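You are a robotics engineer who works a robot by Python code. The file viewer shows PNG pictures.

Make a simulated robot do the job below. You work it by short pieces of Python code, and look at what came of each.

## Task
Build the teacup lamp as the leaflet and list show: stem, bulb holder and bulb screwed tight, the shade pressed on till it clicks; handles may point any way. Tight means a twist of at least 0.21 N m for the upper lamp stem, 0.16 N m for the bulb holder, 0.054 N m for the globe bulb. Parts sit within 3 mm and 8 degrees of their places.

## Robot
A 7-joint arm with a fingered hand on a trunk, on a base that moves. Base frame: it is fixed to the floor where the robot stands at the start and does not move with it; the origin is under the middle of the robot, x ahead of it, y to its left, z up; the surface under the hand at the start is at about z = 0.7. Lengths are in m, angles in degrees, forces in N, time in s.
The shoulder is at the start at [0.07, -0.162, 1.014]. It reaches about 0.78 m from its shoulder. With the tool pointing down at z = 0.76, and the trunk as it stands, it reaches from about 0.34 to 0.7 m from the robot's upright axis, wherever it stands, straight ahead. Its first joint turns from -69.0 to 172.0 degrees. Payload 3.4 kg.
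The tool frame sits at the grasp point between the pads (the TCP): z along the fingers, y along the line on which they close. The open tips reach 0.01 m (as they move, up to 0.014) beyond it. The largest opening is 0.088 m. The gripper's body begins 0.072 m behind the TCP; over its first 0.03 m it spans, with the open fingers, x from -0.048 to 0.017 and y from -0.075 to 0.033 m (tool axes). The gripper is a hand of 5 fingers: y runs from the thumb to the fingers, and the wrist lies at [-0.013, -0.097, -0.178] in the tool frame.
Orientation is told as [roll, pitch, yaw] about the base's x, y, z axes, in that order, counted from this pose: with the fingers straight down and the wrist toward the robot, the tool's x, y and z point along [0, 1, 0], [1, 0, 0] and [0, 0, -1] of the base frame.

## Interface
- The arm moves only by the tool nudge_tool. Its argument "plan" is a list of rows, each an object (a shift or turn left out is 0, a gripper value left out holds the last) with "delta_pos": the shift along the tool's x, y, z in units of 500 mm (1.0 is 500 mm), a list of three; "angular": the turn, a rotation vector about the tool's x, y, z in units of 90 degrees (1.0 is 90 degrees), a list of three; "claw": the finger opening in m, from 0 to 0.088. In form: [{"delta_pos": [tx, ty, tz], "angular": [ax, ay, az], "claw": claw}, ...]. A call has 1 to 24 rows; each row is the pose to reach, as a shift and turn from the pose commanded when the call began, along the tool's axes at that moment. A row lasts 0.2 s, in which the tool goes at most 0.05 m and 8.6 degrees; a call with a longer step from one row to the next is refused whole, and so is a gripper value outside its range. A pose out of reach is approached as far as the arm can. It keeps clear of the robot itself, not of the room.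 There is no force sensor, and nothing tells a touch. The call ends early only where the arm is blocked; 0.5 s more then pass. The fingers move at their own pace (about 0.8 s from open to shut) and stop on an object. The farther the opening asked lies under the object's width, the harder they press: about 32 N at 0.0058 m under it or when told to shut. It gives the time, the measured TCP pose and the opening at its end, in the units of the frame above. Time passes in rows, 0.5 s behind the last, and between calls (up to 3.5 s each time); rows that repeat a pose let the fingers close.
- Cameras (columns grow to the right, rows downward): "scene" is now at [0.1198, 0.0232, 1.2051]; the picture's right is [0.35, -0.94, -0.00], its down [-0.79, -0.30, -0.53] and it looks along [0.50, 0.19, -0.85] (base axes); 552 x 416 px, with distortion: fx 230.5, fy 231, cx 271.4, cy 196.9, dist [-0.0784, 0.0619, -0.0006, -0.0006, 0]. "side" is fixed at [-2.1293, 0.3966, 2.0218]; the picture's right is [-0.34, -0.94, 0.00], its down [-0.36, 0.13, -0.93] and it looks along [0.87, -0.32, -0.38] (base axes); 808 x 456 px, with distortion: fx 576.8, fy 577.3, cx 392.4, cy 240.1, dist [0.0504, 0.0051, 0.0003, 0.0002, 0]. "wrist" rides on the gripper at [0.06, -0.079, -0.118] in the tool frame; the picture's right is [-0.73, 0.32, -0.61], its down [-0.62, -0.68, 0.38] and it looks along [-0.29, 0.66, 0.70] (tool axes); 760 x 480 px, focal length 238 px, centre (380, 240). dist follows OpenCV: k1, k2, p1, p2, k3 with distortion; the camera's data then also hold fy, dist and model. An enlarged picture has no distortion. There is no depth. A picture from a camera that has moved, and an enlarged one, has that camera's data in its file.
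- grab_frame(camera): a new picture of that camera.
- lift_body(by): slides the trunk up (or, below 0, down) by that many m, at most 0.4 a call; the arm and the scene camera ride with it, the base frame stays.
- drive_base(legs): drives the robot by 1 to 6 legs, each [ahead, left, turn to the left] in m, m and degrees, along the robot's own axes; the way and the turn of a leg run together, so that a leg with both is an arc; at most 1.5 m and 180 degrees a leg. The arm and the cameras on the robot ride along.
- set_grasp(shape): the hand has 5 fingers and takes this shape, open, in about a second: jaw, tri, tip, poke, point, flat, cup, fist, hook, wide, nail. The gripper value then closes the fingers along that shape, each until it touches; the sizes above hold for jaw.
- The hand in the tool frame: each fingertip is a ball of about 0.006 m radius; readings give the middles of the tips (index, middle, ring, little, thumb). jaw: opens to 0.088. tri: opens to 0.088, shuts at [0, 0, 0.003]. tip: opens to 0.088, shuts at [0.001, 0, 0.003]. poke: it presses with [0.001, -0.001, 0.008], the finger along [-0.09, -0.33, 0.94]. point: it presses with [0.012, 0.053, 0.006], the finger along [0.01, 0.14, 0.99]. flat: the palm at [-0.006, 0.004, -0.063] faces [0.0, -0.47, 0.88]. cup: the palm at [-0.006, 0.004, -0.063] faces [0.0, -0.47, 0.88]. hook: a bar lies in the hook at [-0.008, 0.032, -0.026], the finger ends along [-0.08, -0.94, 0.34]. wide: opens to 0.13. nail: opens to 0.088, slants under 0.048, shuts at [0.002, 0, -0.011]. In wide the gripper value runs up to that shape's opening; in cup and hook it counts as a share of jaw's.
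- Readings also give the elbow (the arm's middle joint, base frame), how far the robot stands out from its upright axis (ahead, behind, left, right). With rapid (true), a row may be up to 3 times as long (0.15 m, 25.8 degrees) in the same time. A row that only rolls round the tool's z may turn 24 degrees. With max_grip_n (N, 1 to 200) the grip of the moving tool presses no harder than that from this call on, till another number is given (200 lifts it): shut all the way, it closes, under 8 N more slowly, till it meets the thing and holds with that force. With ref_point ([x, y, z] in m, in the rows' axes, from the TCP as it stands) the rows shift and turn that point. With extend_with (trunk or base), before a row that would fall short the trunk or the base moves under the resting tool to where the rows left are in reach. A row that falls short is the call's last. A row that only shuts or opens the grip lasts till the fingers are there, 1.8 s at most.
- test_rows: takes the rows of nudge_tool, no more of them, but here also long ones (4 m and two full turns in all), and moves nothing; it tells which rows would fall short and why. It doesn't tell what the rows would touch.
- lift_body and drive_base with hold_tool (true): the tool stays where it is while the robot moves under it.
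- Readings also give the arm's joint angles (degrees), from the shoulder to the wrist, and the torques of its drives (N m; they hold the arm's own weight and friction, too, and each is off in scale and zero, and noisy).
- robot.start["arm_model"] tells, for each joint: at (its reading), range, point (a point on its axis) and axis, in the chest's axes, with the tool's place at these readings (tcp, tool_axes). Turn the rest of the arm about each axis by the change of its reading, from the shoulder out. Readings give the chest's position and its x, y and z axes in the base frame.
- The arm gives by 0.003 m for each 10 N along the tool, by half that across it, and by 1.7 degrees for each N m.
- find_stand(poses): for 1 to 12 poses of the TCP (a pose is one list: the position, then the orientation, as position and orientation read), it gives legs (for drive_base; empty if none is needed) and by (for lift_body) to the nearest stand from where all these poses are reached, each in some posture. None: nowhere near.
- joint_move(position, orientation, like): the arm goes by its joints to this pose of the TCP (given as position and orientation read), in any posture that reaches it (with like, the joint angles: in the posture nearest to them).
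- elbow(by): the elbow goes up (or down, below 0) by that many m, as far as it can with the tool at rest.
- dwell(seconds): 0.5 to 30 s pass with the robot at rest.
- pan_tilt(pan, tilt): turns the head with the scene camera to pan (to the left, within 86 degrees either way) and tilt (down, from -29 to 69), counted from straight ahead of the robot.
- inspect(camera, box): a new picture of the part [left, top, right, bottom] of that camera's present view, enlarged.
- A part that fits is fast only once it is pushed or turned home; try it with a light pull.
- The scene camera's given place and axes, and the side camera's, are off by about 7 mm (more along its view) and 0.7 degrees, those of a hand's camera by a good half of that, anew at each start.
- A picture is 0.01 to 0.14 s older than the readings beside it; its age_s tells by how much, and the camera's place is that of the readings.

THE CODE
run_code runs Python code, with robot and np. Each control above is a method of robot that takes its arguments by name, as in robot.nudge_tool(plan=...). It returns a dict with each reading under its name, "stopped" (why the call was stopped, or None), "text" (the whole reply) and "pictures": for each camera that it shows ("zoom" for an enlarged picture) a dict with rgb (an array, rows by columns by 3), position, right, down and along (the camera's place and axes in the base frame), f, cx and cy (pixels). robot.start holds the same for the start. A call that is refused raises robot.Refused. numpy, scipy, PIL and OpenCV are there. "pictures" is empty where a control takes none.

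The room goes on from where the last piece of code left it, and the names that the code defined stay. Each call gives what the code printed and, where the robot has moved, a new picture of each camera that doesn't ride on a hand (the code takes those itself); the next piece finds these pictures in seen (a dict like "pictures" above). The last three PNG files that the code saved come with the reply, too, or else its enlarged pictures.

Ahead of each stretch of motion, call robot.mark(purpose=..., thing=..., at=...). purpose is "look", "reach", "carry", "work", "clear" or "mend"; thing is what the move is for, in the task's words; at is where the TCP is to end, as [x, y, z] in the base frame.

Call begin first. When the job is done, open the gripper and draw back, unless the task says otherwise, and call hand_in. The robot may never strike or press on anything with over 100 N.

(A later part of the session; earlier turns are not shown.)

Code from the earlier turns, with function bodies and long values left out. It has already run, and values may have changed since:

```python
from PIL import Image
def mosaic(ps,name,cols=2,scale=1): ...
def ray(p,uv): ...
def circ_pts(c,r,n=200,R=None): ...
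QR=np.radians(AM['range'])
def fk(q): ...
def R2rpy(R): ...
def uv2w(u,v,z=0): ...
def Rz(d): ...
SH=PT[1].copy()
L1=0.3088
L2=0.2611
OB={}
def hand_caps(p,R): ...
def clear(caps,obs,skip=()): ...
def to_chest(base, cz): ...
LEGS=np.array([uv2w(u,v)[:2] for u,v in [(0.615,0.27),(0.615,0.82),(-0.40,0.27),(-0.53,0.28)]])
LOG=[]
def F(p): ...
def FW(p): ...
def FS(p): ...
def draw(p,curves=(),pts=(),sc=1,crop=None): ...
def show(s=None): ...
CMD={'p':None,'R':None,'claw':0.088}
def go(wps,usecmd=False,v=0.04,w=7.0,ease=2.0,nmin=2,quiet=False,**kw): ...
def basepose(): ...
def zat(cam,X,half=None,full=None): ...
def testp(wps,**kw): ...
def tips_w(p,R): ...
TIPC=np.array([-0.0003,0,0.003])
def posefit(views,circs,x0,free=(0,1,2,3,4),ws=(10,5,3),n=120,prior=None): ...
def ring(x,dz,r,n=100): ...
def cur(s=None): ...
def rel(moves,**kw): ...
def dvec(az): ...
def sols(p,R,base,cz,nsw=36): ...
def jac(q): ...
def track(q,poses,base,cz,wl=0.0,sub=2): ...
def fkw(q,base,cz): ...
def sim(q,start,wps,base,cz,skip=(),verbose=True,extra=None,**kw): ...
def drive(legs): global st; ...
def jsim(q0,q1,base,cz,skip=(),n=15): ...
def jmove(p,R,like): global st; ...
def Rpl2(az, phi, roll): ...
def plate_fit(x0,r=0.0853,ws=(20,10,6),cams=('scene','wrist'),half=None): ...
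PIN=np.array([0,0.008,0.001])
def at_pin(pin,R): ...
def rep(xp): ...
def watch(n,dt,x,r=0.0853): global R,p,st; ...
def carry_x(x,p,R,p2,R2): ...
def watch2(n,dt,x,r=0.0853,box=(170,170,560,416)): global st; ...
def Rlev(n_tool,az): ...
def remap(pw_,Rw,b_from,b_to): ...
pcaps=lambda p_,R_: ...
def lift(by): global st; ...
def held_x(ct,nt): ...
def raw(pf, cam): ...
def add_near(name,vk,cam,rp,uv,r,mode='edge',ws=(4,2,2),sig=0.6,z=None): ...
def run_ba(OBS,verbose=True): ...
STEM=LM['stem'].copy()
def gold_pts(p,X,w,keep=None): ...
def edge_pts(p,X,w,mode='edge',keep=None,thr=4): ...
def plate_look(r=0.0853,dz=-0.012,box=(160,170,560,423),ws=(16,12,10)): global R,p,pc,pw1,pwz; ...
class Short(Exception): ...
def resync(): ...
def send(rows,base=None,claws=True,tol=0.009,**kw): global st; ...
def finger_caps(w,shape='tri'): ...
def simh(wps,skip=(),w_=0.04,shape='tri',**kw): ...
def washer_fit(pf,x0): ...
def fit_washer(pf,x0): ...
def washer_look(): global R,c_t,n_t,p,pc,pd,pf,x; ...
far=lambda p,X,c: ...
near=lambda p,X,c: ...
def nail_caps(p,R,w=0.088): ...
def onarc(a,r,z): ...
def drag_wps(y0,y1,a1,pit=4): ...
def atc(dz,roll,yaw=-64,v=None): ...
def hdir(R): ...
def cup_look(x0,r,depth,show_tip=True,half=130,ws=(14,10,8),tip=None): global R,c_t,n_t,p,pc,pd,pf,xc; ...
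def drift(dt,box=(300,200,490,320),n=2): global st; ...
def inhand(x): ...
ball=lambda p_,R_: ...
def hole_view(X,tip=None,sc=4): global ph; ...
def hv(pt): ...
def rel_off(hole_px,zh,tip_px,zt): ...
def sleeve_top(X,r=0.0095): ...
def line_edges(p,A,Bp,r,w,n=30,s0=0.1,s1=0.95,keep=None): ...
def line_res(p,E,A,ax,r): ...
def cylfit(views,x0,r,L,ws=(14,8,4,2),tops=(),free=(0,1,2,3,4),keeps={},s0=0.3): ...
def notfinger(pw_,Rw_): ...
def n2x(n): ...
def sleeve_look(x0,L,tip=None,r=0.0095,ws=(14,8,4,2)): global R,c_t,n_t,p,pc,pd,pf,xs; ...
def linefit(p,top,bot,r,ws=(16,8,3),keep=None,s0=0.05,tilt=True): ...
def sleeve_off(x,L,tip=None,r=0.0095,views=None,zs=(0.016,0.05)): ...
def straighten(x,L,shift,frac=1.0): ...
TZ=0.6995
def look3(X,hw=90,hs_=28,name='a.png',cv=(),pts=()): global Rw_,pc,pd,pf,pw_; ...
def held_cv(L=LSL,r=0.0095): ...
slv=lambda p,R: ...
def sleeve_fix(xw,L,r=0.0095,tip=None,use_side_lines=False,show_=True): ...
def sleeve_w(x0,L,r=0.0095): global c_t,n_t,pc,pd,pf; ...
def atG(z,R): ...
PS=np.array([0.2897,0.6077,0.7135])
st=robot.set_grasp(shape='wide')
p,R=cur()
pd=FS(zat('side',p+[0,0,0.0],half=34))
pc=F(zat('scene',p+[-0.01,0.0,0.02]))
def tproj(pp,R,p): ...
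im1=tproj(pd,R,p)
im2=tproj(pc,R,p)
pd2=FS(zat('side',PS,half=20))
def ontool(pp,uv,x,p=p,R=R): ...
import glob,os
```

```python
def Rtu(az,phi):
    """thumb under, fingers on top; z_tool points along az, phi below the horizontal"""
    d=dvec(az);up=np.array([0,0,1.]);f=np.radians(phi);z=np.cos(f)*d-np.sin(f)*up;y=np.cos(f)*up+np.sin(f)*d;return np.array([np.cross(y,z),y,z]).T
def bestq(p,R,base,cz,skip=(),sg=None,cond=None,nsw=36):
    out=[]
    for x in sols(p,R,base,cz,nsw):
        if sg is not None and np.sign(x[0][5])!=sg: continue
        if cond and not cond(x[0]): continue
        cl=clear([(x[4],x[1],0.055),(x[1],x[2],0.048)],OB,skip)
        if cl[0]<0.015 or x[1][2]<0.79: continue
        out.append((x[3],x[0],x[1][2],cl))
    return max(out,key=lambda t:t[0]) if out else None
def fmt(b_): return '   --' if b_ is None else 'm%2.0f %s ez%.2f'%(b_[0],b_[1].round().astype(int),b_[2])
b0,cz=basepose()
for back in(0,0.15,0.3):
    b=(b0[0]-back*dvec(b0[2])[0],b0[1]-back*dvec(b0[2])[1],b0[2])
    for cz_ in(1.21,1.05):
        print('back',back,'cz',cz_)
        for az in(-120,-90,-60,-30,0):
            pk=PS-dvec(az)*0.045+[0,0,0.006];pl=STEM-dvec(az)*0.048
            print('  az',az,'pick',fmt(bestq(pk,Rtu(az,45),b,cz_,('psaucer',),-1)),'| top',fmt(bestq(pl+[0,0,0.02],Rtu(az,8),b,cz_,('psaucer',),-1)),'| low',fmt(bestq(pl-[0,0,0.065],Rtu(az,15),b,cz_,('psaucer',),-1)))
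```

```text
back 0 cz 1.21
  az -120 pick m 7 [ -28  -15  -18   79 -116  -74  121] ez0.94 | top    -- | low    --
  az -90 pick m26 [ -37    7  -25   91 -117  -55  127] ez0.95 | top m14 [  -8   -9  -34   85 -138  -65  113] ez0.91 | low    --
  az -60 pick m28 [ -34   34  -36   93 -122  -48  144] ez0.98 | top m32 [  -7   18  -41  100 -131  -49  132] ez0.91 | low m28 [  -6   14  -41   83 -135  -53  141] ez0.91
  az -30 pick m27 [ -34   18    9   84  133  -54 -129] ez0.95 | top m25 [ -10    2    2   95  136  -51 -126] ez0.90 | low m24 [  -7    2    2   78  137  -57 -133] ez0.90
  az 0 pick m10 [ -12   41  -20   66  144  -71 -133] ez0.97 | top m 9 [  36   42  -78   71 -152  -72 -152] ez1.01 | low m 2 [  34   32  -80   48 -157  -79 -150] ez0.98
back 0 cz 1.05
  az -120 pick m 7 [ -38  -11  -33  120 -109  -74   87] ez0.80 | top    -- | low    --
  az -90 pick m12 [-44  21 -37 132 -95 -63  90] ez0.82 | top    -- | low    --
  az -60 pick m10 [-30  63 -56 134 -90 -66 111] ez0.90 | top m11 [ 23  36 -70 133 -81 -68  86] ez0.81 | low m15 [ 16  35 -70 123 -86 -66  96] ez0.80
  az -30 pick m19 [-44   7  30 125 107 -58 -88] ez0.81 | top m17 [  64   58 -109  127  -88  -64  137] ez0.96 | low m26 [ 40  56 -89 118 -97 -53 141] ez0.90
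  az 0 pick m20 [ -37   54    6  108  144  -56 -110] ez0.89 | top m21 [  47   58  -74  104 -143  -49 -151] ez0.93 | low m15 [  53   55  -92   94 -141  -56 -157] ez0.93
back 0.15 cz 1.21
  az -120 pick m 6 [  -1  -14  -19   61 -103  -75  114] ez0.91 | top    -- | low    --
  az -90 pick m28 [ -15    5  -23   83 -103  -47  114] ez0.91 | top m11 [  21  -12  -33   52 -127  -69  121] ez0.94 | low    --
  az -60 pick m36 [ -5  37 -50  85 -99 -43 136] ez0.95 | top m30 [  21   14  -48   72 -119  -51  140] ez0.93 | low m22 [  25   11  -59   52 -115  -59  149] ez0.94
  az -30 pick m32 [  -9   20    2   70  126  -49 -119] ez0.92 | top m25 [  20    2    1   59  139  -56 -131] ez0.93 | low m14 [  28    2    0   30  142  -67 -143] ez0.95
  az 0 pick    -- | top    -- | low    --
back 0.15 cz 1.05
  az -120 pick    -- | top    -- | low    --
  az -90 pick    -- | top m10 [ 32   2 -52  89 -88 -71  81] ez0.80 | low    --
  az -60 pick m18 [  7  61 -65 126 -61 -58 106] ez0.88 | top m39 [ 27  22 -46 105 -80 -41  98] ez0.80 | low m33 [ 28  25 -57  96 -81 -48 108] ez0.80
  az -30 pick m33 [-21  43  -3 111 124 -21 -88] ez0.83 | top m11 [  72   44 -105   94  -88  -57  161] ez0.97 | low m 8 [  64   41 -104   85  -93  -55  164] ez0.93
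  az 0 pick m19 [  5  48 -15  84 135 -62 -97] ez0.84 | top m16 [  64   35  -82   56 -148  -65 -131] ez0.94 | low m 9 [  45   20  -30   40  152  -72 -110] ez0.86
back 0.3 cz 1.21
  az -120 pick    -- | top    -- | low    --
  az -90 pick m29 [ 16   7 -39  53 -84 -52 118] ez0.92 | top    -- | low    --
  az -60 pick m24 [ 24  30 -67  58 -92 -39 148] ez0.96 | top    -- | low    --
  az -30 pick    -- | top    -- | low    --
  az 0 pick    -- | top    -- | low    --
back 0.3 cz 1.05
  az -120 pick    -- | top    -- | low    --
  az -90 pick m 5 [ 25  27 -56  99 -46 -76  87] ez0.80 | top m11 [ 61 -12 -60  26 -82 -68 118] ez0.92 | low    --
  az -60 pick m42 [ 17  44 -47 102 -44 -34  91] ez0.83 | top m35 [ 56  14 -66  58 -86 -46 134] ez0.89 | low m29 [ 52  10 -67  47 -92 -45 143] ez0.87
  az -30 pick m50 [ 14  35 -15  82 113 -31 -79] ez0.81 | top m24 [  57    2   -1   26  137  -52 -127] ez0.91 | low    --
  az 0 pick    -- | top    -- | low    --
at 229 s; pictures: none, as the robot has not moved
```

```python
OB['table']=np.array([uv2w(u,v,TZ) for u in np.arange(-0.44,0.656,0.02) for v in np.arange(0.25,0.86,0.02)])
OB['pcuph']=np.array([[0.4587-r_,0.6684-0.003,z_] for r_ in(0.035,0.042,0.049) for z_ in(0.72,0.735,0.746)])
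OB['sL']=np.vstack([circ_pts(np.array([STEM[0],STEM[1],z_]),0.0095,8) for z_ in(0.80,0.81,0.822)])
def thumb_at(c,az,phi,r,z,w):
    R=Rtu(az,phi);t=np.array([0,-(w/2+0.0062),0.0025]);P=np.array([c[0],c[1],z])-dvec(az)*r
    return P-R@t,R
AZ=-55
pre=thumb_at(PS,AZ,45,0.070,TZ+0.0075,0.018);ins=thumb_at(PS,AZ,45,0.050,TZ+0.0055,0.018)
print(pre[0],R2rpy(pre[1]))
ww=[(pre[0]+[0,0,0.035]-dvec(AZ)*0.005,pre[1]),pre]
r=simh(ww,w_=0.018,skip=('table',))
for nm,pp in(('pre',pre),('ins',ins)): print(nm,clear(hand_caps(*pp),OB,('psaucer',)),clear(finger_caps(0.018)(*pp),OB,('psaucer',)))
testp(ww)
pl=STEM-dvec(AZ)*0.043
w2=[(ins[0],ins[1]),(ins[0]+[0,0,0.035],Rtu(AZ,8)),(ins[0]+[0.02,-0.01,0.19],Rtu(AZ,8)),(pl+[0,0,0.025],Rtu(AZ,8)),(pl+[0,0,0.015],Rtu(AZ,8))]
r2=sim(r['q'],r['end'],w2,*basepose(),skip=('psaucer',))
for ph_ in(5,10,15,20):
    r3=sim(r2['q'],r2['end'],[(pl-[0,0,0.04],Rtu(AZ,ph_)),(pl-[0,0,0.066],Rtu(AZ,ph_))],*basepose(),skip=('psaucer',),extra=finger_caps(0.005))
```

```text
[0.2547 0.6577 0.7195] [  0. -45. -55.]
q [ -1  50 -92  92 -95 -78 138] margin 3 err 0.000 |q6|min 43 dq 10 ez 0.99 arm 0.160 psaucer hand 0.007 psaucer rows 11
pre (np.float64(0.037151751877140926), 'table', 1) (np.float64(0.0029499580937932717), 'table', 9)
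ins (np.float64(0.03447294729098184), 'table', 1) (np.float64(0.0033785240065332253), 'table', 9)
every row is in reach
fingertips at the last pose, as now bent (base frame): [[0.284, 0.627, 0.78], [0.273, 0.618, 0.778], [0.259, 0.614, 0.773], [0.237, 0.616, 0.781], [0.222, 0.706, 0.679]]
q [ -13    9  -24   98 -159  -38  159] margin 0 err 0.023 |q6|min 38 dq 24 ez 0.91 arm 0.052 table hand 0.013 table rows 18
q [  -5    7  -30   70 -161  -62  165] margin 3 err 0.000 |q6|min 38 dq 10 ez 0.90 arm 0.006 table hand -0.014 pcup rows 5
q [  -8    8  -28   77 -160  -53  163] margin 4 err 0.000 |q6|min 38 dq 7 ez 0.90 arm 0.023 table hand -0.002 pcup rows 5
q [ -11    8  -26   83 -159  -44  162] margin 5 err 0.000 |q6|min 38 dq 5 ez 0.90 arm 0.039 pcuph hand 0.012 pcup rows 5
q [ -13    7  -24   89 -159  -35  160] margin 5 err 0.000 |q6|min 32 dq 4 ez 0.90 arm 0.050 pcuph hand 0.014 bowl rows 5
at 229 s; pictures: scene, side
```

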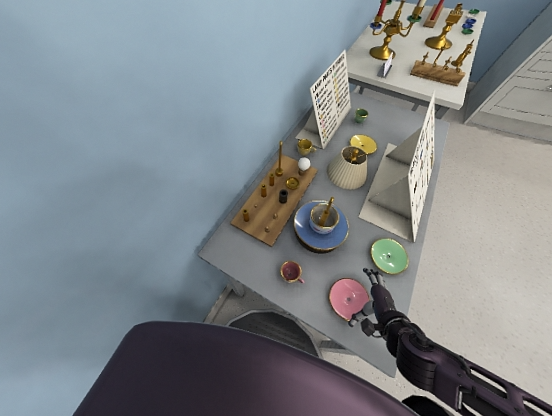

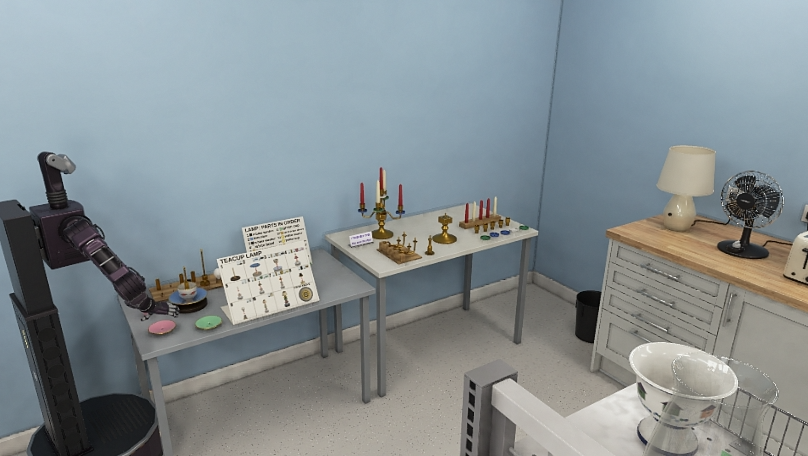

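```python
b0,cz=basepose()
def seq(az_pick,az_pl,cz_,base=b0,phi_h=10,verbose=False):
    q=track(st['joint angles'],[(CMD['p'],CMD['R'])]*1,base,cz)[-1][0]
    for c_ in np.linspace(cz,cz_,8): q=track(q,[(CMD['p'],CMD['R'])],base,c_)[-1][0]
    pre=thumb_at(PS,az_pick,45,0.070,TZ+0.0075,0.018);ins=thumb_at(PS,az_pick,45,0.050,TZ+0.0055,0.018)
    r=sim(q,(CMD['p'],CMD['R']),[(pre[0]+[0,0,0.035],pre[1]),pre,ins],base,cz_,skip=('psaucer',),verbose=verbose)
    pl=STEM-dvec(az_pl)*0.043;am=(az_pick+az_pl)/2
    w2=[(ins[0]+[0,0,0.04]+dvec(az_pick)*0.01,Rtu(az_pick,22)),(ins[0]*0.6+pl*0.4+[0,0,0.10],Rtu(am,phi_h)),(pl+[0,0,0.028]-dvec(az_pl)*0.05,Rtu(az_pl,phi_h)),(pl+[0,0,0.017],Rtu(az_pl,phi_h))]
    r2=sim(r['q'],r['end'],w2,base,cz_,skip=('psaucer',),verbose=verbose)
    r3=sim(r2['q'],r2['end'],[(pl-[0,0,0.04],Rtu(az_pl,phi_h)),(pl-[0,0,0.066],Rtu(az_pl,phi_h+3))],base,cz_,skip=('psaucer',),extra=finger_caps(0.005),verbose=verbose)
    return r,r2,r3
for cz_ in(1.21,1.15,1.10,1.05):
    for ap in(-75,-60,-45):
        for al in(-50,-40):
            rs=seq(ap,al,cz_)
            print(cz_,ap,al,' | '.join('m%2.0f e%.3f q6 %2.0f a%.3f h%.3f'%(r['m'],r['err'],r['q6'],r['arm'][0],r['hand'][0]) for r in rs),rs[0]['q'].round().astype(int),rs[2]['q'].round().astype(int))
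```

```text
1.21 -75 -50 m 0 e0.000 q6 43 a0.096 h0.035 | m 0 e0.000 q6 64 a0.073 h0.036 | m11 e0.000 q6 64 a0.033 h0.011 [-12  38 -73  93 -88 -81 126] [  14   29  -75   81 -112  -70  141]
1.21 -75 -40 m 0 e0.000 q6 43 a0.096 h0.035 | m 0 e0.000 q6 60 a0.071 h0.036 | m14 e0.000 q6 60 a0.033 h0.013 [-12  38 -73  93 -88 -81 126] [  19   33  -78   79 -117  -67  153]
1.21 -60 -50 m 1 e0.000 q6 43 a0.085 h0.034 | m 0 e0.000 q6 67 a0.060 h0.035 | m 9 e0.000 q6 67 a0.033 h0.011 [  1  47 -92  92 -89 -80 134] [  17   29  -78   81 -109  -72  140]
1.21 -60 -40 m 1 e0.000 q6 43 a0.085 h0.034 | m 0 e0.000 q6 63 a0.060 h0.035 | m12 e0.000 q6 63 a0.033 h0.013 [  1  47 -92  92 -89 -80 134] [  21   34  -82   79 -115  -69  152]
1.21 -45 -50 m10 e0.000 q6 43 a0.063 h0.034 | m 0 e0.000 q6 68 a0.038 h0.029 | m 8 e0.000 q6 68 a0.033 h0.011 [   4   53  -93   89 -101  -70  145] [  18   30  -81   81 -108  -73  140]
1.21 -45 -40 m10 e0.000 q6 43 a0.063 h0.034 | m 0 e0.000 q6 64 a0.036 h0.028 | m11 e0.000 q6 64 a0.033 h0.013 [   4   53  -93   89 -101  -70  145] [  22   34  -84   79 -113  -70  151]
1.15 -75 -50 m 0 e0.000 q6 47 a0.096 h0.035 | m 0 e0.000 q6 63 a0.073 h0.036 | m13 e0.000 q6 63 a0.033 h0.011 [-16  44 -70 110 -87 -81 116] [  19   36  -78   98 -102  -68  129]
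1.15 -75 -40 m 0 e0.000 q6 47 a0.096 h0.035 | m 0 e0.000 q6 58 a0.071 h0.036 | m18 e0.000 q6 58 a0.033 h0.013 [-16  44 -70 110 -87 -81 116] [  23   41  -81   96 -108  -63  142]
1.15 -60 -50 m 0 e0.000 q6 47 a0.085 h0.034 | m 0 e0.000 q6 66 a0.060 h0.035 | m11 e0.000 q6 66 a0.033 h0.011 [  2  55 -93 109 -87 -81 125] [  21   36  -82   98 -100  -70  128]
1.15 -60 -40 m 0 e0.000 q6 47 a0.085 h0.034 | m 0 e0.000 q6 60 a0.060 h0.035 | m16 e0.000 q6 60 a0.033 h0.013 [  2  55 -93 109 -87 -81 125] [  25   41  -85   96 -106  -65  141]
1.15 -45 -50 m 8 e0.000 q6 47 a0.063 h0.034 | m 0 e0.000 q6 69 a0.038 h0.029 | m 8 e0.000 q6 70 a0.033 h0.011 [  7  62 -96 106 -98 -69 137] [ 25  37 -87  98 -98 -73 128]
1.15 -45 -40 m 8 e0.000 q6 47 a0.063 h0.034 | m 0 e0.000 q6 64 a0.036 h0.028 | m12 e0.000 q6 64 a0.033 h0.013 [  7  62 -96 106 -98 -69 137] [  29   41  -90   96 -103  -69  140]
1.1 -75 -50 m 0 e0.034 q6 50 a0.096 h0.035 | m 0 e0.000 q6 62 a0.073 h0.036 | m16 e0.000 q6 62 a0.033 h0.011 [-19  48 -67 123 -86 -81 107] [ 21  40 -78 110 -96 -65 120]
1.1 -75 -40 m 0 e0.034 q6 50 a0.096 h0.035 | m 0 e0.000 q6 55 a0.071 h0.036 | m22 e0.000 q6 55 a0.033 h0.013 [-19  48 -67 123 -86 -81 107] [  25   46  -79  108 -101  -59  134]
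1.1 -60 -50 m 0 e0.022 q6 50 a0.085 h0.034 | m 0 e0.000 q6 65 a0.060 h0.035 | m13 e0.000 q6 65 a0.033 h0.011 [  2  61 -93 122 -86 -81 118] [ 24  41 -82 110 -94 -68 120]
1.1 -60 -40 m 0 e0.022 q6 50 a0.085 h0.034 | m 0 e0.000 q6 58 a0.060 h0.035 | m19 e0.000 q6 58 a0.033 h0.013 [  2  61 -93 122 -86 -81 118] [  28   46  -84  108 -100  -62  133]
1.1 -45 -50 m 0 e0.014 q6 50 a0.063 h0.034 | m 0 e0.000 q6 69 a0.038 h0.029 | m 8 e0.000 q6 71 a0.033 h0.011 [ 11  69 -99 119 -95 -69 131] [ 30  41 -90 110 -91 -73 119]
1.1 -45 -40 m 0 e0.014 q6 50 a0.063 h0.034 | m 0 e0.000 q6 63 a0.036 h0.028 | m14 e0.000 q6 63 a0.033 h0.013 [ 11  69 -99 119 -95 -69 131] [ 35  46 -93 108 -96 -67 133]
1.05 -75 -50 m 0 e0.118 q6 51 a0.093 h0.035 | m 0 e0.001 q6 61 a0.073 h0.036 | m12 e0.000 q6 61 a0.033 h0.011 [-22  51 -65 135 -86 -81  99] [ 23  43 -76 121 -88 -62 111]
1.05 -75 -40 m 0 e0.118 q6 51 a0.093 h0.035 | m 0 e0.000 q6 53 a0.071 h0.036 | m13 e0.000 q6 53 a0.033 h0.013 [-22  51 -65 135 -86 -81  99] [ 27  49 -77 119 -93 -55 126]
1.05 -60 -50 m 0 e0.104 q6 51 a0.085 h0.034 | m 0 e0.000 q6 64 a0.060 h0.035 | m12 e0.000 q6 64 a0.033 h0.011 [  1  66 -92 134 -86 -81 112] [ 26  44 -80 121 -87 -65 111]
1.05 -60 -40 m 0 e0.104 q6 51 a0.085 h0.034 | m 0 e0.000 q6 55 a0.060 h0.035 | m13 e0.000 q6 55 a0.033 h0.013 [  1  66 -92 134 -86 -81 112] [ 30  50 -81 119 -92 -58 126]
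1.05 -45 -50 m 0 e0.088 q6 51 a0.063 h0.034 | m 0 e0.000 q6 68 a0.038 h0.029 | m 7 e0.000 q6 72 a0.033 h0.011 [  16   76 -104  130  -93  -68  126] [ 37  44 -92 121 -84 -74 112]
1.05 -45 -40 m 0 e0.088 q6 51 a0.063 h0.034 | m 0 e0.000 q6 64 a0.036 h0.028 | m13 e0.000 q6 64 a0.033 h0.013 [  16   76 -104  130  -93  -68  126] [ 42  50 -96 119 -88 -66 126]
at 229 s; pictures: none, as the robot has not moved
```

```python
def seq2(q,ap,al,phi_h=10,verbose=False,cz_=cz,base=b0):
    pre=thumb_at(PS,ap,45,0.070,TZ+0.0075,0.018);ins=thumb_at(PS,ap,45,0.050,TZ+0.0055,0.018)
    r=sim(q,(pre[0]+[0,0,0.04],pre[1]),[pre,ins],base,cz_,skip=('psaucer',),verbose=verbose)
    pl=STEM-dvec(al)*0.043;am=(ap+al)/2
    w2=[(ins[0]+[0,0,0.04]+dvec(ap)*0.01,Rtu(ap,22)),(ins[0]*0.6+pl*0.4+[0,0,0.10],Rtu(am,phi_h)),(pl+[0,0,0.028]-dvec(al)*0.05,Rtu(al,phi_h)),(pl+[0,0,0.017],Rtu(al,phi_h))]
    r2=sim(r['q'],r['end'],w2,base,cz_,skip=('psaucer',),verbose=verbose)
    r3=sim(r2['q'],r2['end'],[(pl-[0,0,0.04],Rtu(al,phi_h)),(pl-[0,0,0.066],Rtu(al,phi_h+3))],base,cz_,skip=('psaucer',),extra=finger_caps(0.005),verbose=verbose)
    return r,r2,r3
for ap in(-75,-62,-50):
    pre=thumb_at(PS,ap,45,0.070,TZ+0.0075,0.018)
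    for x in sols(pre[0]+[0,0,0.04],pre[1],b0,cz,48):
        if x[0][5]>0 or x[0][4]>0 or x[3]<12: continue
        rs=seq2(x[0],ap,-48)
        print(ap,x[0].round().astype(int),'E',x[1].round(2),' | '.join('m%2.0f e%.3f a%.3f h%.3f'%(r['m'],r['err'],r['arm'][0],r['hand'][0]) for r in rs),rs[2]['q'].round().astype(int))
```

```text
-75 [ -35   33  -45  105 -103  -64  121] E [0.01 0.89 0.98] m17 e0.000 a0.096 h0.035 | m 2 e0.000 a0.072 h0.036 | m20 e0.000 a0.033 h0.011 [   7   27  -60   80 -125  -61  148]
-75 [ -39   29  -38  105 -107  -58  123] E [0.02 0.91 0.98] m22 e0.000 a0.096 h0.035 | m 5 e0.000 a0.072 h0.036 | m21 e0.000 a0.033 h0.011 [   3   25  -53   80 -131  -57  151]
-75 [ -42   25  -31  105 -113  -52  126] E [0.03 0.94 0.98] m25 e0.000 a0.096 h0.035 | m 7 e0.000 a0.072 h0.036 | m18 e0.000 a0.033 h0.011 [   1   23  -49   80 -136  -55  154]
-75 [ -45   20  -25  105 -119  -46  130] E [0.04 0.96 0.98] m22 e0.000 a0.096 h0.035 | m10 e0.000 a0.072 h0.036 | m15 e0.000 a0.033 h0.011 [  -1   21  -44   80 -141  -53  157]
-75 [ -47   15  -19  105 -127  -41  135] E [0.06 0.98 0.99] m20 e0.000 a0.096 h0.035 | m13 e0.000 a0.072 h0.036 | m12 e0.000 a0.033 h0.011 [  -3   19  -40   80 -147  -51  160]
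-75 [ -49   10  -14  105 -137  -36  142] E [0.08 1.   0.99] m18 e0.000 a0.096 h0.035 | m13 e0.000 a0.072 h0.036 | m 8 e0.000 a0.033 h0.011 [  -5   17  -35   80 -152  -49  164]
-75 [ -50    4   -8  105 -148  -32  151] E [0.1  1.01 0.99] m16 e0.000 a0.096 h0.035 | m 6 e0.000 a0.072 h0.036 | m 4 e0.000 a0.033 h0.011 [  -7   15  -32   80 -158  -48  168]
-62 [-23  49 -63 104 -99 -68 128] E [-0.03  0.81  1.  ] m13 e0.000 a0.087 h0.034 | m 0 e0.000 a0.062 h0.035 | m11 e0.000 a0.033 h0.011 [  16   30  -76   80 -112  -70  143]
-62 [ -30   46  -53  104 -104  -62  130] E [-0.03  0.83  1.  ] m19 e0.000 a0.087 h0.034 | m 3 e0.000 a0.062 h0.035 | m20 e0.000 a0.033 h0.011 [   7   27  -61   80 -124  -61  148]
-62 [ -35   42  -44  104 -109  -56  132] E [-0.03  0.86  1.  ] m25 e0.000 a0.087 h0.034 | m 6 e0.000 a0.062 h0.035 | m21 e0.000 a0.033 h0.011 [   4   25  -54   80 -130  -58  151]
-62 [ -40   38  -36  104 -115  -50  135] E [-0.02  0.89  1.  ] m27 e0.000 a0.087 h0.034 | m 9 e0.000 a0.062 h0.035 | m18 e0.000 a0.033 h0.011 [   1   23  -49   80 -136  -55  154]
-62 [ -43   34  -28  104 -122  -44  139] E [-0.01  0.91  1.  ] m24 e0.000 a0.087 h0.034 | m11 e0.000 a0.062 h0.035 | m15 e0.000 a0.033 h0.011 [  -1   21  -44   80 -141  -53  157]
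-62 [ -46   29  -22  104 -130  -39  144] E [0.   0.93 1.  ] m21 e0.000 a0.087 h0.034 | m14 e0.000 a0.062 h0.035 | m12 e0.000 a0.033 h0.011 [  -3   19  -40   80 -147  -51  160]
-62 [ -48   23  -16  104 -140  -35  152] E [0.02 0.96 1.  ] m16 e0.000 a0.087 h0.034 | m 9 e0.000 a0.062 h0.035 | m 7 e0.000 a0.033 h0.011 [  -5   17  -35   80 -153  -49  165]
-50 [  -9   58  -80  102 -102  -68  137] E [-0.04  0.75  1.02] m12 e0.000 a0.071 h0.034 | m 0 e0.000 a0.046 h0.033 | m 9 e0.000 a0.033 h0.011 [  18   31  -81   80 -109  -72  142]
-50 [ -18   57  -67  102 -106  -62  138] E [-0.04  0.77  1.02] m19 e0.000 a0.071 h0.034 | m 1 e0.000 a0.046 h0.033 | m15 e0.000 a0.033 h0.011 [  12   29  -70   80 -117  -66  145]
-50 [ -27   54  -55  102 -112  -56  141] E [-0.05  0.8   1.02] m24 e0.000 a0.071 h0.034 | m 5 e0.000 a0.046 h0.033 | m21 e0.000 a0.033 h0.011 [   6   26  -59   80 -126  -60  149]
-50 [ -33   50  -44  102 -118  -51  144] E [-0.05  0.83  1.02] m22 e0.000 a0.071 h0.034 | m 8 e0.000 a0.046 h0.033 | m20 e0.000 a0.033 h0.011 [   2   24  -51   80 -133  -56  152]
-50 [ -38   46  -35  102 -125  -45  148] E [-0.04  0.85  1.02] m18 e0.000 a0.071 h0.034 | m 9 e0.000 a0.046 h0.033 | m16 e0.000 a0.033 h0.011 [  -1   22  -45   80 -140  -53  156]
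-50 [ -42   42  -27  102 -133  -40  154] E [-0.03  0.88  1.02] m13 e0.000 a0.071 h0.034 | m 6 e0.000 a0.046 h0.033 | m12 e0.000 a0.033 h0.011 [  -3   19  -40   80 -147  -51  160]
at 229 s; pictures: none, as the robot has not moved
```

```python
AP=-68
pre=thumb_at(PS,AP,45,0.070,TZ+0.0075,0.018)
pj=pre[0]+[0,0,0.07]
S=[x for x in sols(pj,pre[1],b0,cz,72) if x[0][5]<0 and x[0][4]<0]
qj=min(S,key=lambda x:abs(x[0][2]+26))[0];print(qj.round())
c,Rc=to_chest(b0,cz)
for s in np.linspace(0,1,11):
    q=np.array(st['joint angles'])*(1-s)+qj*s;p,R,P,_=fk(np.radians(q));p=c+Rc@p;R=Rc@R
    print(round(s,1),p.round(3),R2rpy(R).round(),'%.3f %s'%clear(hand_caps(p,R)+finger_caps(0.088)(p,R),OB)[:2])
```

```text
[ -47.   30.  -26.  113. -115.  -44.  127.]
0.0 [0.293 0.611 0.767] [ 26.  -0. -75.] 0.040 psaucer
0.1 [0.319 0.615 0.77 ] [ 28.  -6. -72.] 0.041 psaucer
0.2 [0.339 0.619 0.775] [ 30. -12. -72.] 0.042 psaucer
0.3 [0.354 0.622 0.781] [ 31. -18. -72.] 0.046 psaucer
0.4 [0.362 0.625 0.787] [ 31. -23. -73.] 0.050 psaucer
0.5 [0.362 0.628 0.791] [ 30. -29. -74.] 0.052 psaucer
0.6 [0.356 0.63  0.795] [ 28. -33. -76.] 0.050 psaucer
0.7 [0.342 0.634 0.796] [ 24. -38. -76.] 0.046 psaucer
0.8 [0.322 0.64  0.795] [ 18. -41. -76.] 0.041 psaucer
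0.9 [0.296 0.65  0.793] [ 10. -44. -73.] 0.038 psaucer
1.0 [0.266 0.664 0.79 ] [ -0. -45. -68.] 0.046 psaucer
at 229 s; pictures: none, as the robot has not moved
```

```python
robot.mark(purpose='reach',thing='pink saucer',at=[float(x) for x in pre[0]])
st=robot.set_grasp(shape='tri');CMD['claw']=0.088
jmove(pj,pre[1],qj)
go([(pre[0]+[0,0,0.03],pre[1],0.018),(pre[0]+[0,0,0.006],pre[1],0.018)],usecmd=True,v=0.012)
print(st['fingertips'])
p,R=cur();print('tips',tips_w(p,R)-[PS[0],PS[1],TZ])
look3(PS-dvec(AP)*0.055,hw=130,hs_=30,cv=[circ_pts(PS,0.056)])
```

```text
t 232.9 pos [0.2666, 0.6646, 0.7898] rpy [0.3, -45.0, -68.1] w 0.0863 q [-46.7, 30.9, -28.5, 113.3, -113.0, -45.5, 125.5] elbow [-0.0071, 0.9283, 1.0034] chest z 1.2098 stopped None
err [-0.6  0.7  0.3] [ 0.15 -0.19  0.07]
t 235.0 pos [0.2675, 0.6655, 0.7271] rpy [0.5, -45.0, -68.3] w 0.0163 q [-37.6, 28.3, -34.4, 95.4, -118.7, -51.6, 136.5] elbow [0.0167, 0.9074, 0.9737] chest z 1.2098 stopped None
  rows 8 err mm [0.5 0.7 0.8] deg [ 0.14 -0.27  0.07]
[[0.0071, 0.0143, 0.0046], [-0.0069, 0.0152, 0.0042], [-0.0209, -0.0055, -0.0456], [-0.0302, -0.0066, -0.0525], [0.0001, -0.0156, 0.0023]]
tips [[-0.0107  0.0476  0.0337]
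 [-0.0236  0.042   0.0345]
 [-0.0554  0.0829  0.0551]
 [-0.0662  0.0846  0.0591]
 [-0.0257  0.0661  0.0142]]
at 235 s; pictures: scene, side, a.png
```

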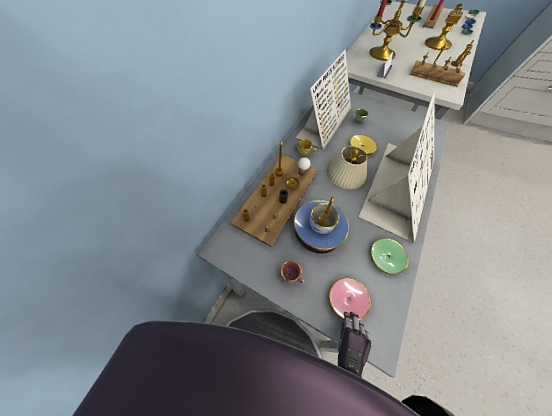

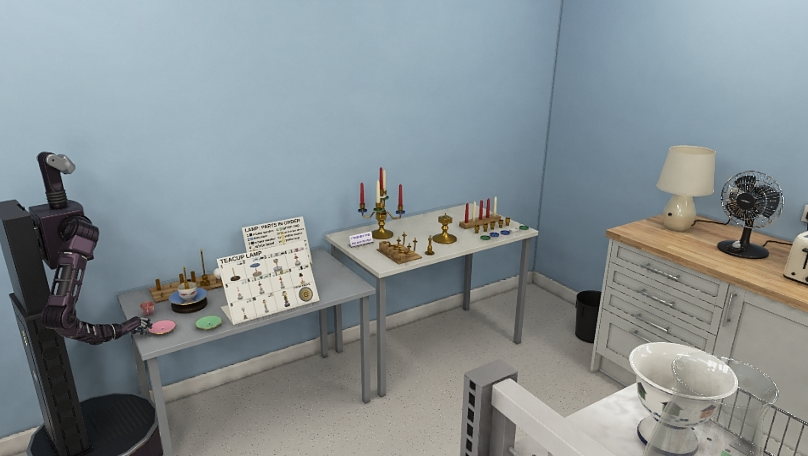

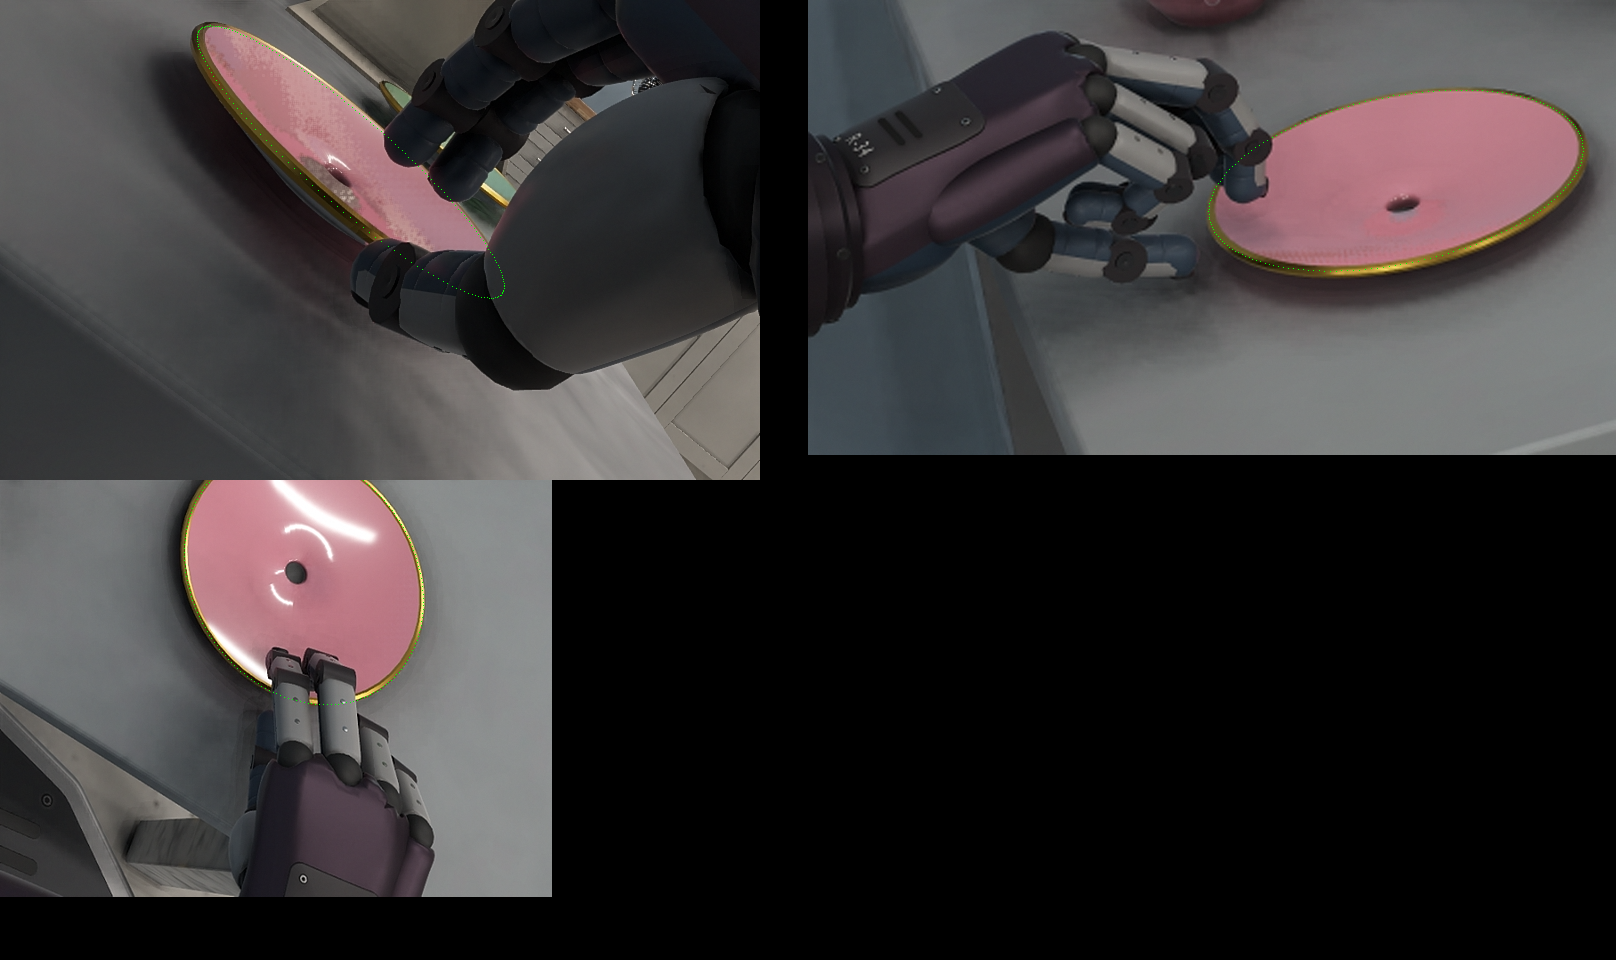

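```python
d=dvec(AP)
rel([d*0.006+[0,0,-0.0085],d*0.021+[0,0,-0.0088]],v=0.006)
print(st['fingertips'])
p,R=cur();T=tips_w(p,R)-[PS[0],PS[1],TZ];print('tips r',np.linalg.norm(T[:,:2],axis=1),'h',T[:,2])
look3(PS-d*0.04,hw=130,hs_=30,cv=[circ_pts(PS,0.056)])
xq=posefit([pc,pd],[(None,0,0.056,'gold2',None)],np.r_[PS,0,0],ws=(24,16,8,5));print('saucer shift',(xq[:3]-PS)*1e3,np.degrees(xq[3:]),posefit.err)
```

```text
t 237.0 pos [0.2741, 0.6462, 0.7176] rpy [0.0, -45.1, -68.0] w 0.0173 q [-34.3, 27.5, -34.4, 93.2, -117.7, -50.1, 136.3] elbow [0.0253, 0.8986, 0.9638] chest z 1.2088 stopped None
  rows 7 err mm [-0.7  1.7  2.2] deg [-0.15 -0.05 -0.03]
[[0.0071, 0.0143, 0.0046], [-0.0076, 0.0155, 0.0032], [-0.0209, -0.0055, -0.0456], [-0.0302, -0.0066, -0.0525], [-0.0004, -0.0143, 0.0018]]
tips r [0.0294 0.0297 0.0809 0.0891 0.0507] h [0.0263 0.0282 0.0477 0.0518 0.008 ]
saucer shift [ 3.7149 -8.0853 -0.0089] [0.3046 0.151 ] (0.19, 122)
at 237 s; pictures: scene, side, a.png
```

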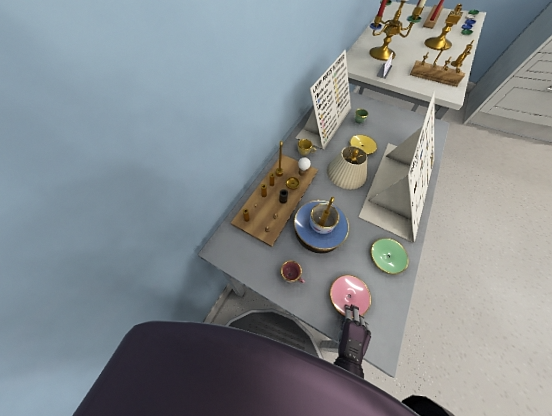

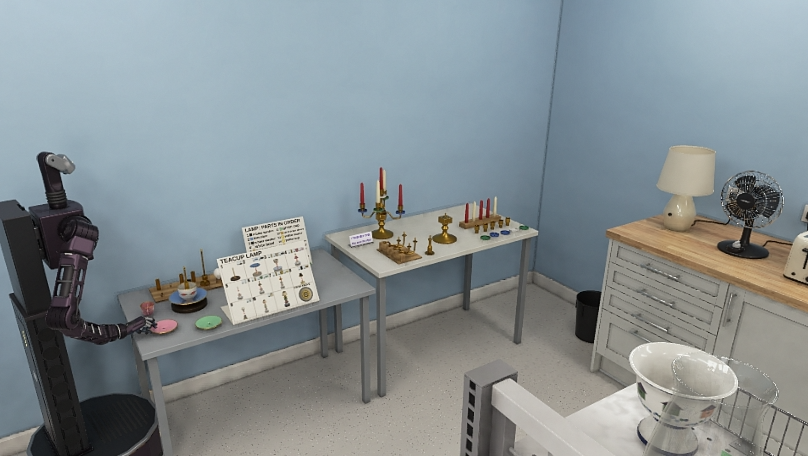

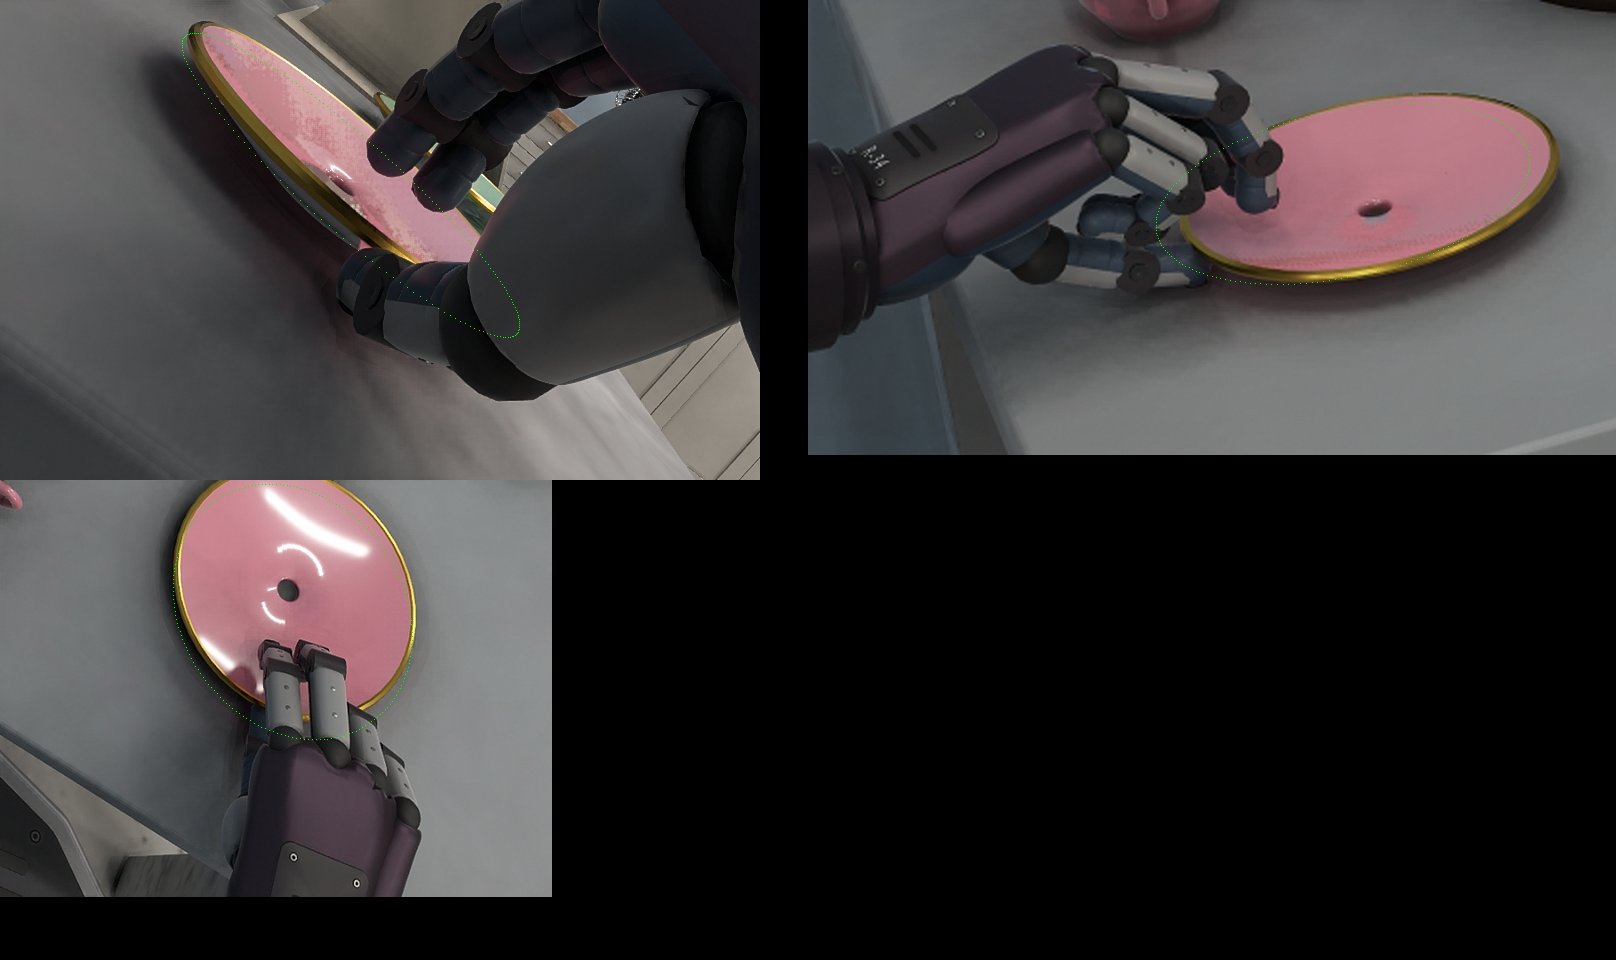

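```python
PS0=PS.copy();PS=xq[:3].copy();PS[2]=0.7135
p,R=cur();Tt=tips_w(p,R)[4]
pd=FS(zat('side',Tt-d*0.012,half=13));pf=FW(zat('wrist',Tt))
lines=[np.array([np.r_[Tt[:2],z_]+d*s_ for s_ in np.arange(-0.05,0.03,0.001)]) for z_ in(TZ,Tt[2],TZ+0.0135)]
Image.fromarray(np.clip(255*(draw(pd,lines,pts=[Tt],sc=2)/255.)**0.7,0,255).astype('u1')).save('a.png')
Image.fromarray(np.clip(255*(draw(pf,lines,pts=[Tt],sc=2)/255.)**0.7,0,255).astype('u1')).save('b.png')
print(st['joint torques'])
```

```text
[-3.83, 1.79, 0.82, 2.64, 0.16, 0.04, 0.12]
at 237 s; pictures: a.png, b.png
```

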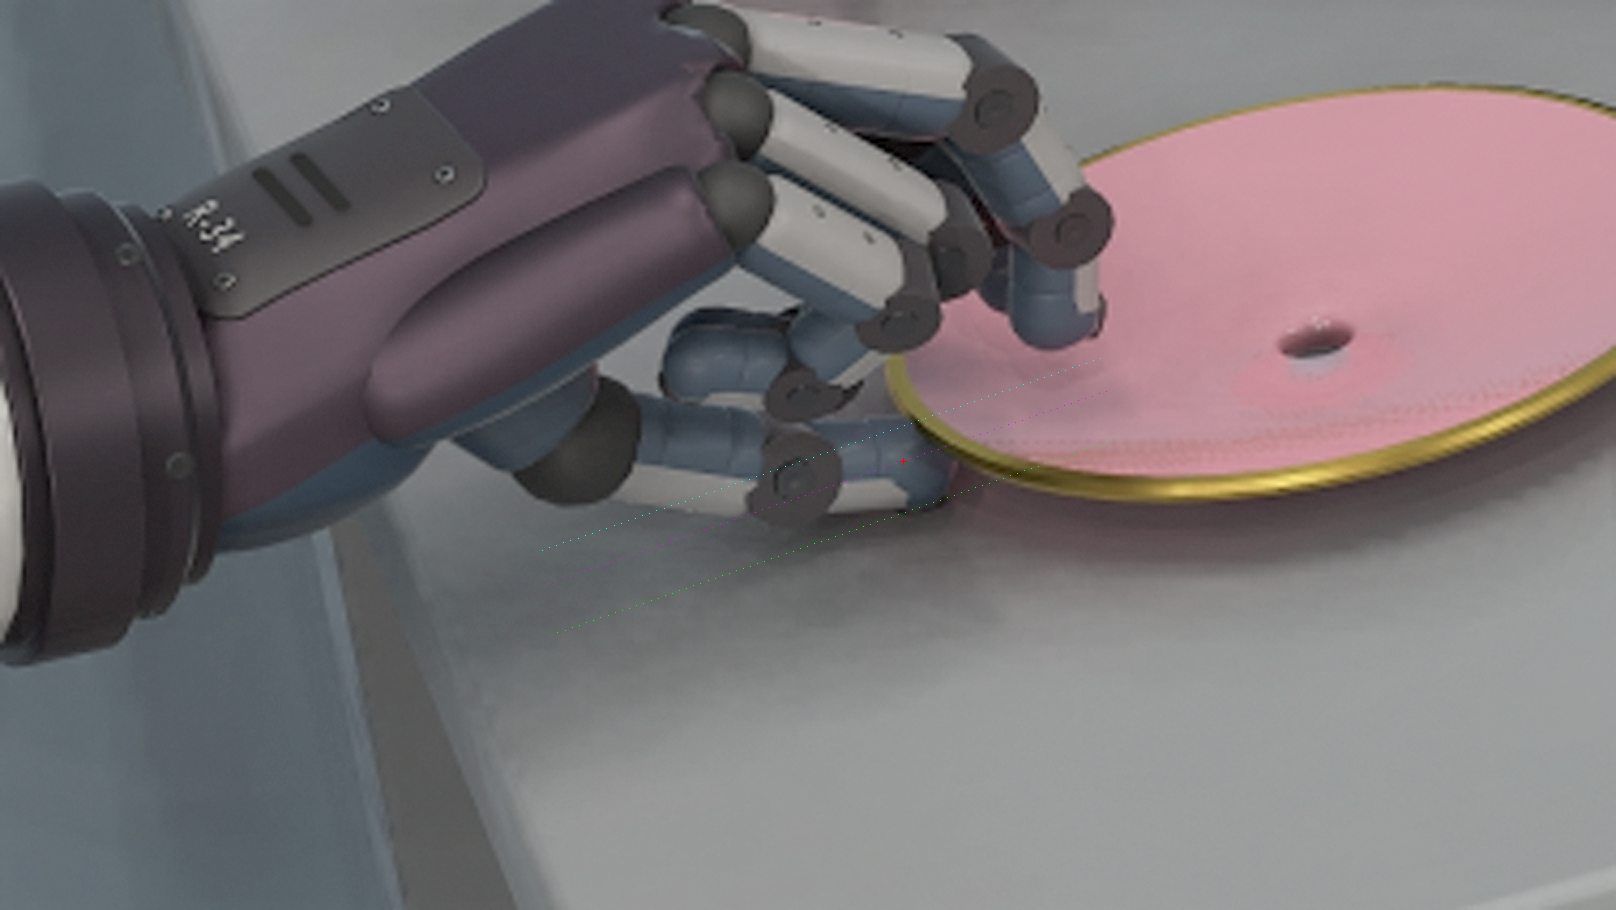

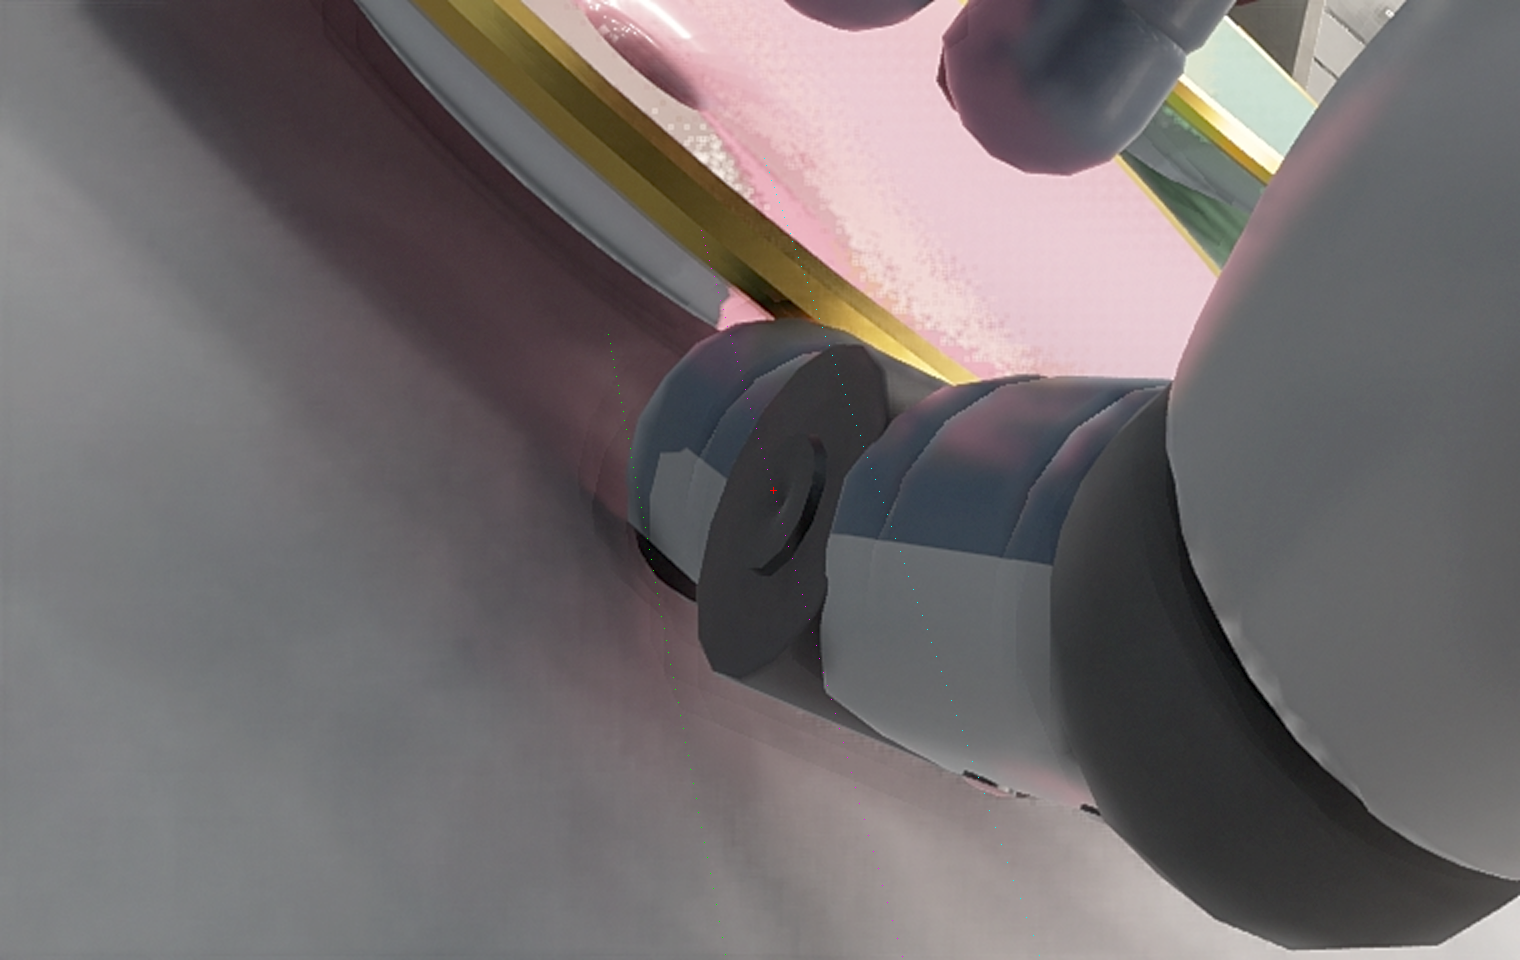

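```python
robot.mark(purpose='reach',thing='pink saucer',at=[float(x) for x in CMD['p']+d*0.032])
p0=CMD['p']+[0,0,0.0005];R0c=CMD['R']
send([(p0-d*0.012,R0c,None),(p0-d*0.017,R0c,None),(p0-d*0.017,R0c,None),(p0+d*0.032,R0c,None)],(CMD['p'],CMD['R']),claws=False)
show();print(st['fingertips'])
def saucer_state(guess,ws=(30,20,10,5)):
    global xq
    look3(guess-d*0.03,hw=130,hs_=30)
    xq=posefit([pc,pd],[(None,0,0.056,'gold2',None)],np.r_[guess,0,0],ws=ws);p,R=cur()
    T=tips_w(p,R)-[xq[0],xq[1],TZ];print('saucer',xq[:3],'tilt',np.degrees(xq[3:]).round(1),posefit.err,'tips r',np.linalg.norm(T[:,:2],axis=1),'h',T[:,2])
    cv=[ring(xq,0,0.056)];mosaic([draw(pf,cv),draw(pd,cv),draw(pc,cv)],'a.png')
saucer_state(PS+d*0.018)
```

```text
t 238.3 pos [0.2866, 0.6163, 0.7182] rpy [0.0, -45.2, -68.2] w 0.017 q [-30.9, 26.2, -32.2, 93.0, -116.0, -45.5, 135.0] elbow [0.0368, 0.886, 0.9515] chest z 1.2086 stopped None
[[0.0071, 0.0143, 0.0046], [-0.0076, 0.0155, 0.0032], [-0.0209, -0.0055, -0.0456], [-0.0302, -0.0066, -0.0525], [-0.0004, -0.0143, 0.0018]]
saucer [0.3023 0.5778 0.7151] tilt [3.5 1.5] (0.19, 132) tips r [0.029  0.0297 0.0808 0.0891 0.0505] h [0.0259 0.0277 0.0472 0.0513 0.0076]
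at 238 s; pictures: scene, side, a.png
```

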